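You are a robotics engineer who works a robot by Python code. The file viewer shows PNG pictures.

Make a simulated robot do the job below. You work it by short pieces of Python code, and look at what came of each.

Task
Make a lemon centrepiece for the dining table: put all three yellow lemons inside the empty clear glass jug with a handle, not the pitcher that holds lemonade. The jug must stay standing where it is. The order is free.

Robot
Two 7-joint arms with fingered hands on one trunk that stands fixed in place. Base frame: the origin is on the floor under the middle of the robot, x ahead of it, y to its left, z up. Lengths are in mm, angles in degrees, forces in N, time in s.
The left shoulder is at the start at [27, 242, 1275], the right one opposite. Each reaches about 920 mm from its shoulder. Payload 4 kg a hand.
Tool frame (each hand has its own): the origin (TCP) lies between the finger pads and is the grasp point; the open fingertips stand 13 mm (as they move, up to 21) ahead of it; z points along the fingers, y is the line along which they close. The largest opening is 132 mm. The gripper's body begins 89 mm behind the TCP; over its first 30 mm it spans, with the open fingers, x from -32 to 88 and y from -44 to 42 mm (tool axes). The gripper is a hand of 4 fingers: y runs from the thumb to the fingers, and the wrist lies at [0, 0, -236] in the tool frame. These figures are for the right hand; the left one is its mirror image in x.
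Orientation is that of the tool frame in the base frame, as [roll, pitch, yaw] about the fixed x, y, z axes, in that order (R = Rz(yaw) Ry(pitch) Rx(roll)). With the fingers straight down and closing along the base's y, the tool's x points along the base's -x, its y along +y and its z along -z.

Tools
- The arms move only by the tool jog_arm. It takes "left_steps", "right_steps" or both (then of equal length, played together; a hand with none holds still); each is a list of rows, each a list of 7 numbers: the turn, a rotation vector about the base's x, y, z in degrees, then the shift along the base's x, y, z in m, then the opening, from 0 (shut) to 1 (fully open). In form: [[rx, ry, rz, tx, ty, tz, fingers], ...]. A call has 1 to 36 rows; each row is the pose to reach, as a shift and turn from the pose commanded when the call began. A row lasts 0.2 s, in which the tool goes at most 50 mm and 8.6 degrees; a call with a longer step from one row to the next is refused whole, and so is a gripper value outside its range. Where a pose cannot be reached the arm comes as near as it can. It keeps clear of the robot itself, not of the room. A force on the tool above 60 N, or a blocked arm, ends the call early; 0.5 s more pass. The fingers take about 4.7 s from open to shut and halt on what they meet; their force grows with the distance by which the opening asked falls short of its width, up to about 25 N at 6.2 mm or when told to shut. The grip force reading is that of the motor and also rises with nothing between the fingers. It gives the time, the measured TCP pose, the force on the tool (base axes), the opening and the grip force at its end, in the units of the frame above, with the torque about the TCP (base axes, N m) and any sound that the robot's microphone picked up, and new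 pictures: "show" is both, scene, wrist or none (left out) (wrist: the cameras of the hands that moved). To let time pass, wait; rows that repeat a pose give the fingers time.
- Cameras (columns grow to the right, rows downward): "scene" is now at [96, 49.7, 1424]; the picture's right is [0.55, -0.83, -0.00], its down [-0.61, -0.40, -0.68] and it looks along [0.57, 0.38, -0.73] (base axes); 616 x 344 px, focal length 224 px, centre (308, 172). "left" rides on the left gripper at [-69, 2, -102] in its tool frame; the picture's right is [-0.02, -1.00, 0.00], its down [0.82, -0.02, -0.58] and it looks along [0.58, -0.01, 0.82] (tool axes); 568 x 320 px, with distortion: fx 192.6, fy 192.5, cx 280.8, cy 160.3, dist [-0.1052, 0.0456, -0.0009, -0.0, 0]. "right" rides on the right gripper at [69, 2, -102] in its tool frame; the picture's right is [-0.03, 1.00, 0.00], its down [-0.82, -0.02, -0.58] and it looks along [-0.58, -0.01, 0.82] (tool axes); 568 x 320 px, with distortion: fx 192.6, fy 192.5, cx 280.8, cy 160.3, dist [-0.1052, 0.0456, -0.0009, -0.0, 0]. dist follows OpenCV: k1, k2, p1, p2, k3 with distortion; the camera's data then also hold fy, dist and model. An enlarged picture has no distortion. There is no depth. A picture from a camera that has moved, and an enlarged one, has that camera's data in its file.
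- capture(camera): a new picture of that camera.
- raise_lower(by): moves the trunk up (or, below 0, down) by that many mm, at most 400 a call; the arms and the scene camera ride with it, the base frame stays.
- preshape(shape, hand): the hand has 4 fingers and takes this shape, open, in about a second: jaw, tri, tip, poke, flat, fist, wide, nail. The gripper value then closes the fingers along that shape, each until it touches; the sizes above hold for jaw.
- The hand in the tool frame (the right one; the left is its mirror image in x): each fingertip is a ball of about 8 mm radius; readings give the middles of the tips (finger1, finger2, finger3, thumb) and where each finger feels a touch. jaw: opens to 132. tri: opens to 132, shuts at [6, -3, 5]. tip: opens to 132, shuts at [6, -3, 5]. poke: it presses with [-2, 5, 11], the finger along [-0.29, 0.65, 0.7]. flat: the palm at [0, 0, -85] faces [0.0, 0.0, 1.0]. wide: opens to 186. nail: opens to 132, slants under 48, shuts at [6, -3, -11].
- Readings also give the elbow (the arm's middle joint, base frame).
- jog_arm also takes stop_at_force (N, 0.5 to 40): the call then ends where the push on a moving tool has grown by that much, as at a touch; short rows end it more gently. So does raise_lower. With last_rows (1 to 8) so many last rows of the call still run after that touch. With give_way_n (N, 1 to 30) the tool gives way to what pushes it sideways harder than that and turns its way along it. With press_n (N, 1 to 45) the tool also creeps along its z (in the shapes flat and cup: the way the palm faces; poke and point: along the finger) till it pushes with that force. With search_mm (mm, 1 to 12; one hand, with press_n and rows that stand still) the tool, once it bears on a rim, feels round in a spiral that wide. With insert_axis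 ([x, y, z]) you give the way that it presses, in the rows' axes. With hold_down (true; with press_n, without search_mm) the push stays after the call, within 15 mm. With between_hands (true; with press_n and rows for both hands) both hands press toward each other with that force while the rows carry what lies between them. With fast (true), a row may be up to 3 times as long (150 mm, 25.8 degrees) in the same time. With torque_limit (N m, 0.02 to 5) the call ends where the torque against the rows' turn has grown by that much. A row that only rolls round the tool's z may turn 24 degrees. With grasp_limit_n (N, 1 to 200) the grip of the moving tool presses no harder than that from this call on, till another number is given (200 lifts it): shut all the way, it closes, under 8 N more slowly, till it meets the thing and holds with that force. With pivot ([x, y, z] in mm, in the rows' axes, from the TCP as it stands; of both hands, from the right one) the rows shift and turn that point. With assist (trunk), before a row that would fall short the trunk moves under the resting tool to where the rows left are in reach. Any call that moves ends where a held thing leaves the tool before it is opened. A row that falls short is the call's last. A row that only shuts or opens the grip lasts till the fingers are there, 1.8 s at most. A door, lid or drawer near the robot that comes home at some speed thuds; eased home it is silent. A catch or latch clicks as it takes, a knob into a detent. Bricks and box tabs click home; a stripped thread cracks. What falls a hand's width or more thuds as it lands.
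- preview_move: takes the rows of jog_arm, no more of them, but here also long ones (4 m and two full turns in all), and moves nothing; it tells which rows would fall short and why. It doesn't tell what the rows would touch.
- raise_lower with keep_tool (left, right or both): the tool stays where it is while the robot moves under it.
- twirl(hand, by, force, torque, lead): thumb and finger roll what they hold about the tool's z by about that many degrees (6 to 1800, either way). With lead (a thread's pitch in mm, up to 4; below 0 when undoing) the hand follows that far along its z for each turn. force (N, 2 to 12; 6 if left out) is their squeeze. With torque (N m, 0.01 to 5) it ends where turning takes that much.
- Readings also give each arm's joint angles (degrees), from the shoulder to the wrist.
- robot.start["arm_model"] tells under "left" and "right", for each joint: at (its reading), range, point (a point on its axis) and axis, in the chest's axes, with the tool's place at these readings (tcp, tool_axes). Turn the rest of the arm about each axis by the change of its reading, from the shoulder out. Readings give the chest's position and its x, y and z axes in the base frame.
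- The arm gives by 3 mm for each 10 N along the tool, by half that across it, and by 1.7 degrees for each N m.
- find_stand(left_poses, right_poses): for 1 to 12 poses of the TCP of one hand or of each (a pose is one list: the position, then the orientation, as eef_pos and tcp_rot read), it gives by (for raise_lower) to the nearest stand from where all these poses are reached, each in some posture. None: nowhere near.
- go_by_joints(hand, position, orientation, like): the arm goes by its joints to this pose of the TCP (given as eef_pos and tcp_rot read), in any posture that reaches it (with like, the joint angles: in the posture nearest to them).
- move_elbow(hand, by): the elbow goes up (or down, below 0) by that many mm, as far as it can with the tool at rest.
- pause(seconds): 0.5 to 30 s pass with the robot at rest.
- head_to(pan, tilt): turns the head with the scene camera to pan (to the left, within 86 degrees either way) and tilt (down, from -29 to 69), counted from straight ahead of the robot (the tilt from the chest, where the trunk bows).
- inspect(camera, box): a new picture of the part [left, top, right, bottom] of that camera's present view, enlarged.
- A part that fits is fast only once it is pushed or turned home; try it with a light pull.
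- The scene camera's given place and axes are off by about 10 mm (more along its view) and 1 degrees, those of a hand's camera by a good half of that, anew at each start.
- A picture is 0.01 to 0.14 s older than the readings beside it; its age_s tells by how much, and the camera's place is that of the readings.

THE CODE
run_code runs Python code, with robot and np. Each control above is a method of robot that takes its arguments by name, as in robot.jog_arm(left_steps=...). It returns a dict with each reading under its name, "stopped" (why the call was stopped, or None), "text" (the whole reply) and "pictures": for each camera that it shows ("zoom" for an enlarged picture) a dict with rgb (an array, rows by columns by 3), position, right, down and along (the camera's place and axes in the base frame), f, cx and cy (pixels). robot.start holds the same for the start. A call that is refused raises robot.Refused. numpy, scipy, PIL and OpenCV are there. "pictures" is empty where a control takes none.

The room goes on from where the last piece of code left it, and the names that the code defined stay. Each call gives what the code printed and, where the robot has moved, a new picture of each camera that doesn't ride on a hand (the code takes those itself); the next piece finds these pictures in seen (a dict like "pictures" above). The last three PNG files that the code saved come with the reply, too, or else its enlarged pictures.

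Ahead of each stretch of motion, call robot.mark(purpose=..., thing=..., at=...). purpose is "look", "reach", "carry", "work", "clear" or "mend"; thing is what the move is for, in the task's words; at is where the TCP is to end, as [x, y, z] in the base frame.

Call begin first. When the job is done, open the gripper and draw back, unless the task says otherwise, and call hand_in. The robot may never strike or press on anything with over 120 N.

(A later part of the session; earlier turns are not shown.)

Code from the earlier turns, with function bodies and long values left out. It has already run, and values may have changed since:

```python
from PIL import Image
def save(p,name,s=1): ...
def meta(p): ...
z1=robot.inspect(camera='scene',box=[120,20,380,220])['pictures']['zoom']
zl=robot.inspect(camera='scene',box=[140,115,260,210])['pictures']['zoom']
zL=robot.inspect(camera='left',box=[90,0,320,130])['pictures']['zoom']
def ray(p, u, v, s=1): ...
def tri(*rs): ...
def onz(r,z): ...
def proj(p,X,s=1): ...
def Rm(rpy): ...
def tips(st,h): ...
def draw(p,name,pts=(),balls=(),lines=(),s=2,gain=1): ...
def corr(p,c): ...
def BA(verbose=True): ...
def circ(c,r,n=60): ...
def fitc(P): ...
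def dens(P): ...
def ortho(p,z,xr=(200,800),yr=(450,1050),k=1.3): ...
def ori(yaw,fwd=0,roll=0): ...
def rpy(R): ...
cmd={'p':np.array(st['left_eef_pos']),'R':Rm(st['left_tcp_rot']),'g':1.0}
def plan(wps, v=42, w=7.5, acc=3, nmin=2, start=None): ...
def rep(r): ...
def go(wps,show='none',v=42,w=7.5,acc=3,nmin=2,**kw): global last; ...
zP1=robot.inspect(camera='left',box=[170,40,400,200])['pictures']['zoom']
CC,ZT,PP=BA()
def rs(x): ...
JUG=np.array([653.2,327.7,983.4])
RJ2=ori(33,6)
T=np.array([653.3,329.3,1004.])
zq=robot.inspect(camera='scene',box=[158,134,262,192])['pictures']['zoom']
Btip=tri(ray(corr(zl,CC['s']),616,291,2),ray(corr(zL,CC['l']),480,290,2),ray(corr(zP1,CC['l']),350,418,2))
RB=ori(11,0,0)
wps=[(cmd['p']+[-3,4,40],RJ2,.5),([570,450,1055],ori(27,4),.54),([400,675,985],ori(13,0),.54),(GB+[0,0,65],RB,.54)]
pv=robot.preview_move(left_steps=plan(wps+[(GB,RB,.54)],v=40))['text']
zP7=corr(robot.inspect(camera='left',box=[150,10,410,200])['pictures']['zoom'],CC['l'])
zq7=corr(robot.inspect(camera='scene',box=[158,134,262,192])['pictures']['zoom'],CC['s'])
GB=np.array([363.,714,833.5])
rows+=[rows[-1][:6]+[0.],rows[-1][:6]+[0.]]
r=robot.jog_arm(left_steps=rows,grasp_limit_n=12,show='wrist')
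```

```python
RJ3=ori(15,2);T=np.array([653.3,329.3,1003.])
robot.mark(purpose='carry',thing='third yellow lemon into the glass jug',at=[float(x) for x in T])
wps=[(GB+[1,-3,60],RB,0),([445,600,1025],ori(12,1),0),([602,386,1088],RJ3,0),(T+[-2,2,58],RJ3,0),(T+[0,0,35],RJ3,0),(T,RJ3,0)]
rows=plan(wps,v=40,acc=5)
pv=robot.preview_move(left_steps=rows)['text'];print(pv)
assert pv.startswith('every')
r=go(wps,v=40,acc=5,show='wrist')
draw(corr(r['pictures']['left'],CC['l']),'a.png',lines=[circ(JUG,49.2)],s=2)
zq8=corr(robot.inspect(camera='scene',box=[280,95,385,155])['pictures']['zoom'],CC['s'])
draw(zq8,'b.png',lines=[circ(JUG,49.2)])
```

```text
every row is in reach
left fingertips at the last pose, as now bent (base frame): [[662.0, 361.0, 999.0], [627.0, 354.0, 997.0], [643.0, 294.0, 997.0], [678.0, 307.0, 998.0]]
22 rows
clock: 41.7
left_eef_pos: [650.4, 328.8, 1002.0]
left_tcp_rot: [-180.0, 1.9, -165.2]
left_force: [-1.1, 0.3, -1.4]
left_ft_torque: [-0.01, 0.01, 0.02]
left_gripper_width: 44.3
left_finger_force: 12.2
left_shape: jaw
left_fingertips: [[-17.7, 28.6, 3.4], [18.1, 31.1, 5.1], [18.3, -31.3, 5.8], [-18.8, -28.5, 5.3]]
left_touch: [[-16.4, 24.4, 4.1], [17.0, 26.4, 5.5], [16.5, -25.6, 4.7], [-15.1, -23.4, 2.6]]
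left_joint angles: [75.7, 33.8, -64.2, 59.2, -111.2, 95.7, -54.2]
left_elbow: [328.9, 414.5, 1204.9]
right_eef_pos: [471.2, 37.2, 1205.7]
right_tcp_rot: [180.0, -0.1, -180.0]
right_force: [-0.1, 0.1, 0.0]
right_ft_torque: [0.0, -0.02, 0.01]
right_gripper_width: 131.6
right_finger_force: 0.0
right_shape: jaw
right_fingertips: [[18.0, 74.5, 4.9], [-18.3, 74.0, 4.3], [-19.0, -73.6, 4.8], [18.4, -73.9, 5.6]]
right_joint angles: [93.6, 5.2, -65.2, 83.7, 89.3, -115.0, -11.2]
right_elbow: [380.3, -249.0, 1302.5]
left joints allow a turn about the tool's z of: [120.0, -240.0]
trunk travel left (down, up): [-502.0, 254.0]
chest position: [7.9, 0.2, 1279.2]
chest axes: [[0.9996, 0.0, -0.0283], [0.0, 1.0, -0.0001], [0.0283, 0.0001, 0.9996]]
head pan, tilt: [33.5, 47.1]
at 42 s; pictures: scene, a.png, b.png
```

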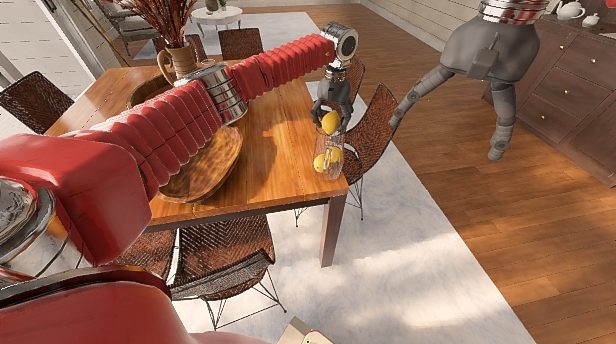

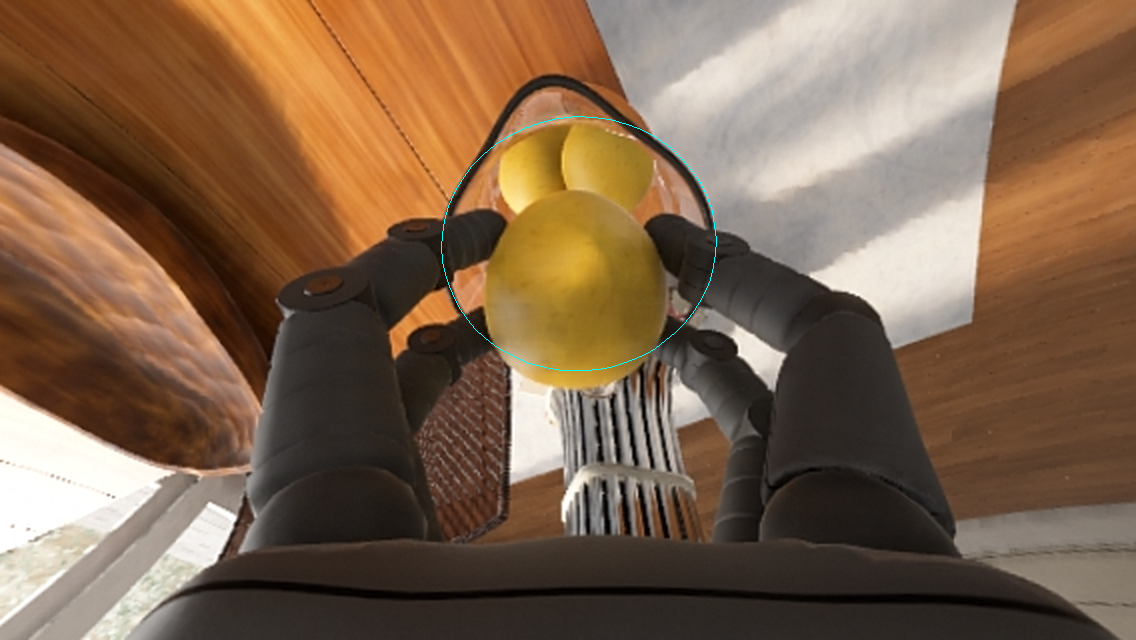

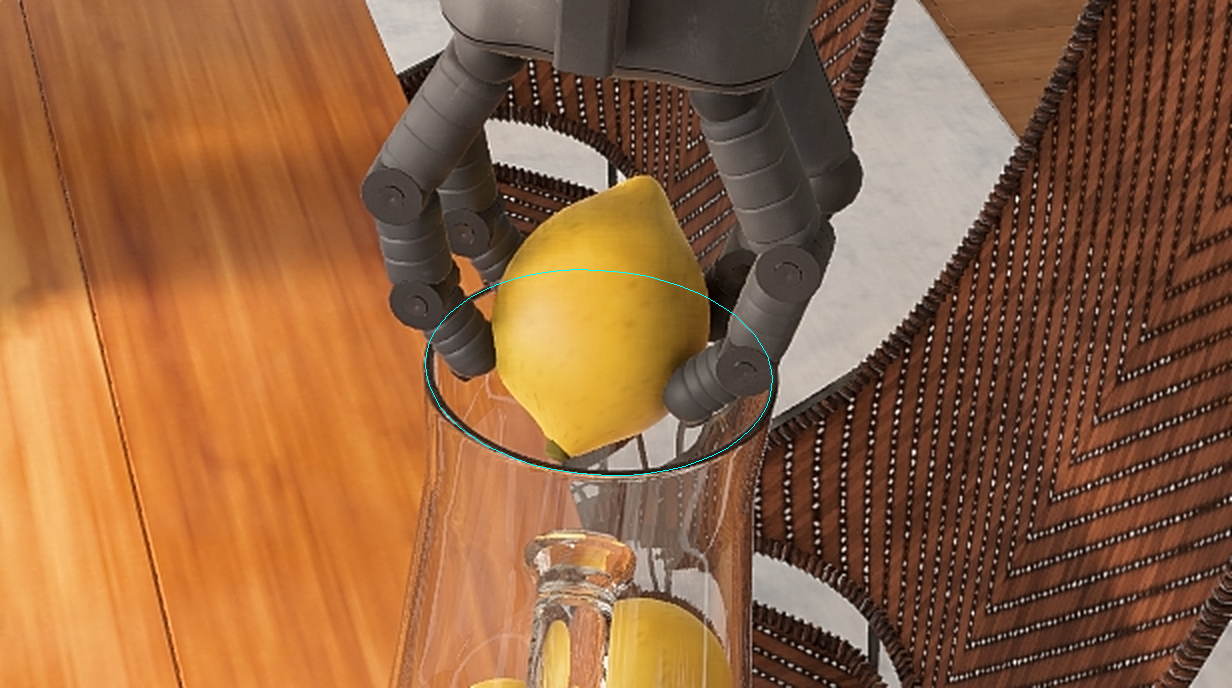

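```python
T2=T+[2.5,0,1]
robot.mark(purpose='clear',thing='third yellow lemon',at=[float(x) for x in T2])
r=robot.jog_arm(left_steps=[[0,0,0,.0025,0,.001,.36],[0,0,0,.0025,0,.001,.51]],show='wrist');rep(r);print(r['text'][-60:]);last=r
cmd.update(p=T2,g=.51)
draw(corr(r['pictures']['left'],CC['l']),'a.png',lines=[circ(JUG,49.2)],s=2)
zq=robot.inspect(camera='scene',box=[270,105,400,195])['pictures']['zoom']
draw(corr(zq,CC['s']),'b.png',lines=[circ(JUG,49.2)])
```

```text
{'stopped': None, 'clock': 43.1, 'left_eef_pos': [654.7, 328.7, 1002.4], 'left_tcp_rot': [-180.0, 1.9, -165.2], 'left_force': [-0.3, 0.4, 0.6], 'left_ft_torque': [0.0, -0.02, 0.0], 'left_gripper_width': 67.0, 'left_finger_force': 0.1, 'left_shape': 'jaw', 'left_fingertips': [[-17.9, 40.3, 5.7], [18.7, 42.1, 4.7], [18.3, -41.4, 5.6], [-19.2, -40.5, 4.3]], 'left_joint angles': [76.2, 33.2, -64.2, 58.0, -111.2, 95.7, -54.8], 'left_elbow': [329.2, 414.2, 1206.2], 'chest position': [7.8, -0.0, 1279.2]}
0, 0.0], [0.0283, 0.0, 0.9996]]
head pan, tilt: [33.5, 47.1]
at 43 s; pictures: scene, a.png, b.png
```

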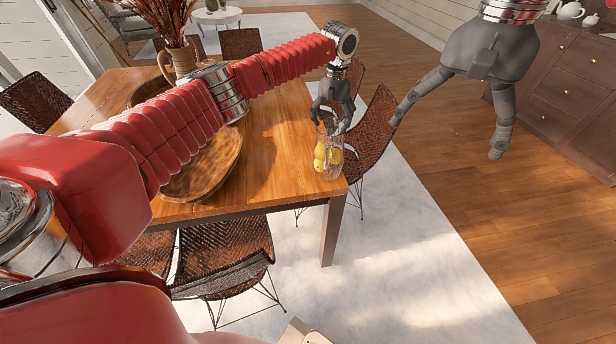

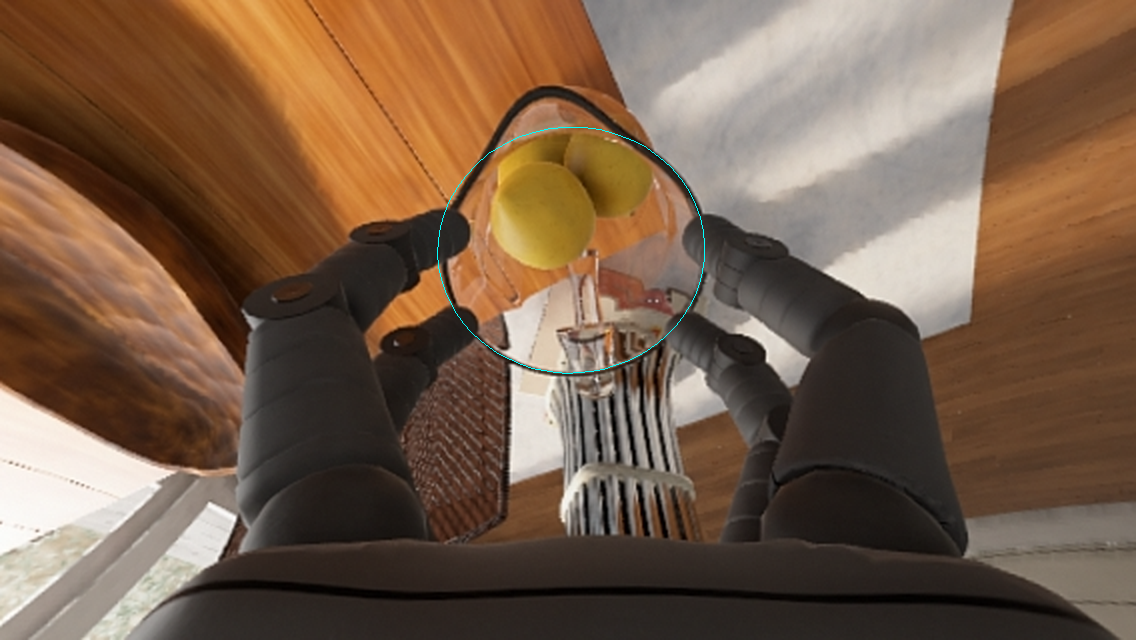

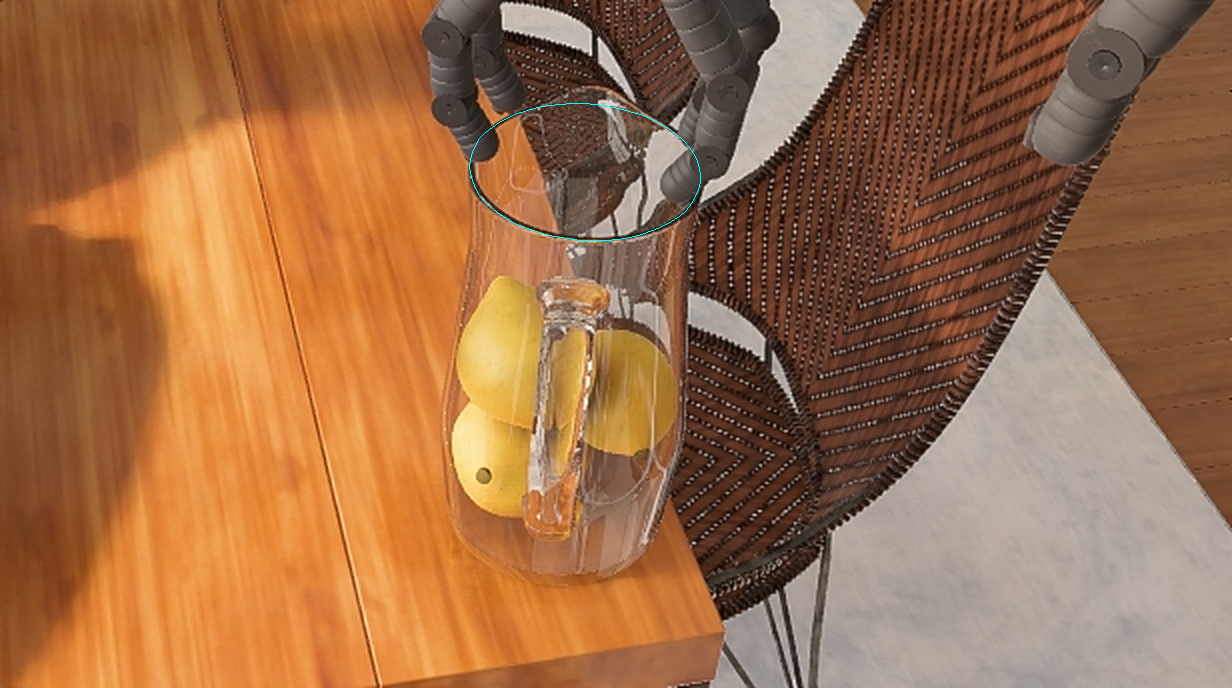

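```python
E=np.array([490.,450,1180])
robot.mark(purpose='clear',thing='glass jug with the lemons',at=[float(x) for x in E])
wps=[(T2+[-3,2,45],RJ3,.58),(E,ori(10,2),1.0)]
pv=robot.preview_move(left_steps=plan(wps,v=32))['text'];print(pv);assert pv.startswith('every')
r=go(wps,v=32,show='scene')
zq=robot.inspect(camera='scene',box=[120,20,380,220])['pictures']['zoom']
Image.fromarray(np.vstack([z1['rgb'],zq['rgb']]).astype(np.uint8)).resize((1109,1238),Image.LANCZOS).save('a.png')
zq=robot.inspect(camera='scene',box=[270,105,400,195])['pictures']['zoom']
draw(corr(zq,CC['s']),'b.png',lines=[circ(JUG,49.2)])
```

```text
every row is in reach
left fingertips at the last pose, as now bent (base frame): [[499.0, 493.0, 1175.0], [464.0, 488.0, 1174.0], [478.0, 405.0, 1174.0], [514.0, 412.0, 1175.0]]
13 rows
clock: 46.2
left_eef_pos: [488.1, 451.1, 1178.7]
left_tcp_rot: [-179.8, 2.2, -170.1]
left_force: [-0.2, 0.5, 0.8]
left_ft_torque: [-0.01, 0.01, -0.01]
left_gripper_width: 117.8
left_finger_force: 0.1
left_shape: jaw
left_fingertips: [[-18.4, 70.3, 4.8], [17.9, 69.9, 5.9], [17.9, -69.4, 5.3], [-18.4, -68.4, 4.6]]
left_joint angles: [94.5, 67.1, -71.5, 92.7, -89.0, 109.1, -54.3]
left_elbow: [192.0, 561.1, 1293.5]
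right_eef_pos: [471.1, 37.0, 1205.7]
right_tcp_rot: [180.0, -0.1, -180.0]
right_force: [0.0, 0.4, -0.7]
right_ft_torque: [0.0, -0.04, -0.01]
right_gripper_width: 131.6
right_finger_force: 0.0
right_shape: jaw
right_fingertips: [[18.0, 74.5, 4.9], [-18.3, 74.0, 4.3], [-19.0, -73.6, 4.8], [18.4, -73.9, 5.6]]
right_joint angles: [93.6, 5.2, -65.2, 83.7, 89.3, -115.0, -11.2]
right_elbow: [380.3, -249.0, 1302.5]
left joints allow a turn about the tool's z of: [110.0, -220.0]
trunk travel left (down, up): [-502.0, 254.0]
chest position: [7.7, -0.0, 1279.3]
chest axes: [[0.9996, 0.0, -0.0281], [0.0, 1.0, 0.0], [0.0281, 0.0, 0.9996]]
head pan, tilt: [33.5, 47.1]
at 46 s; pictures: scene, a.png, b.png
```

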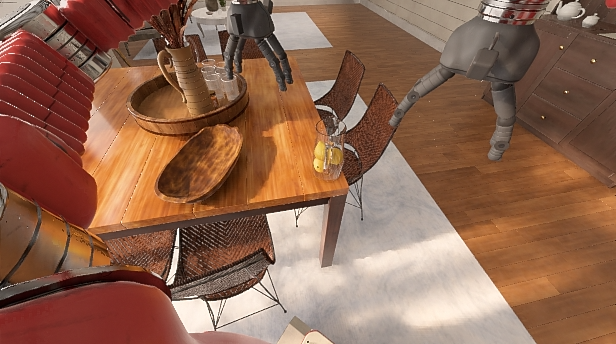

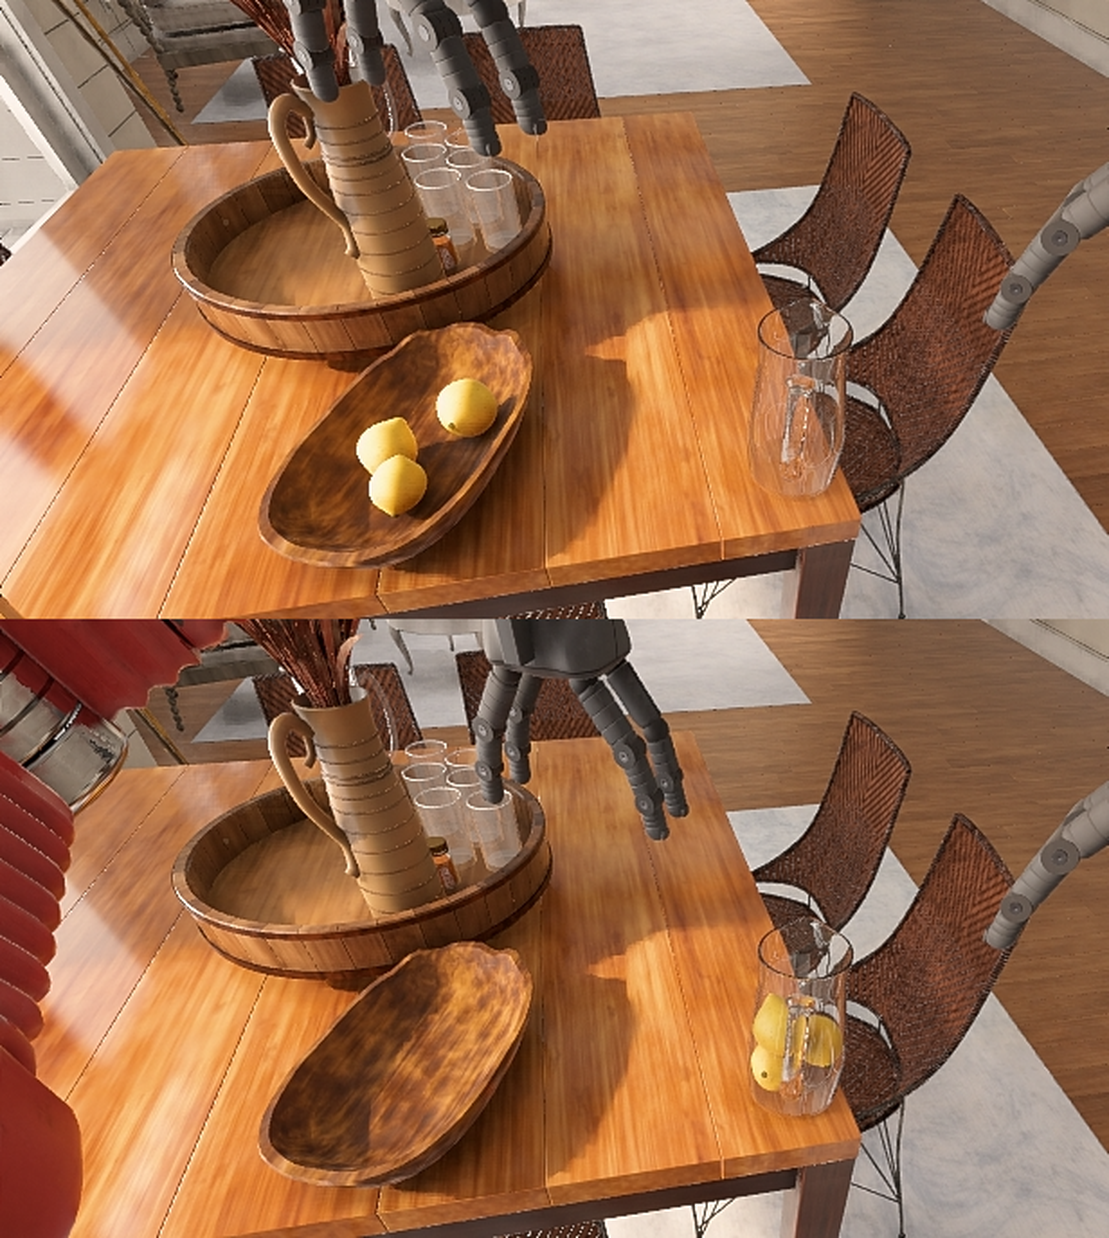

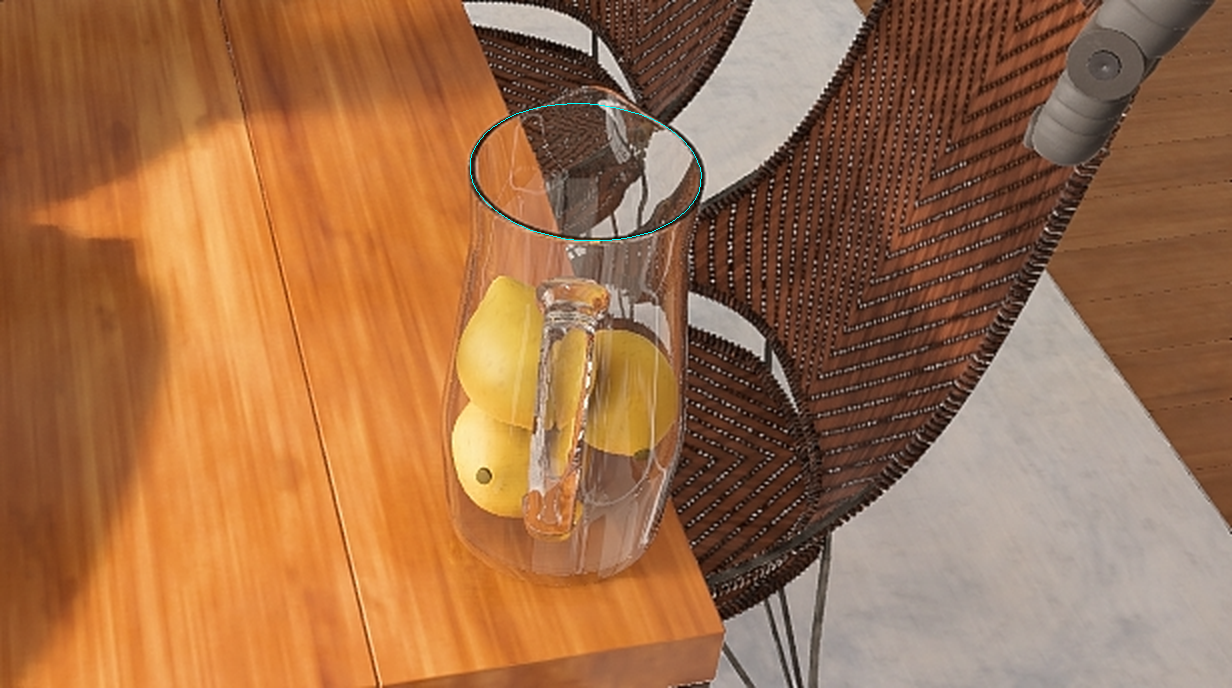

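Request:
hand_in()

```text
Handed in.
```

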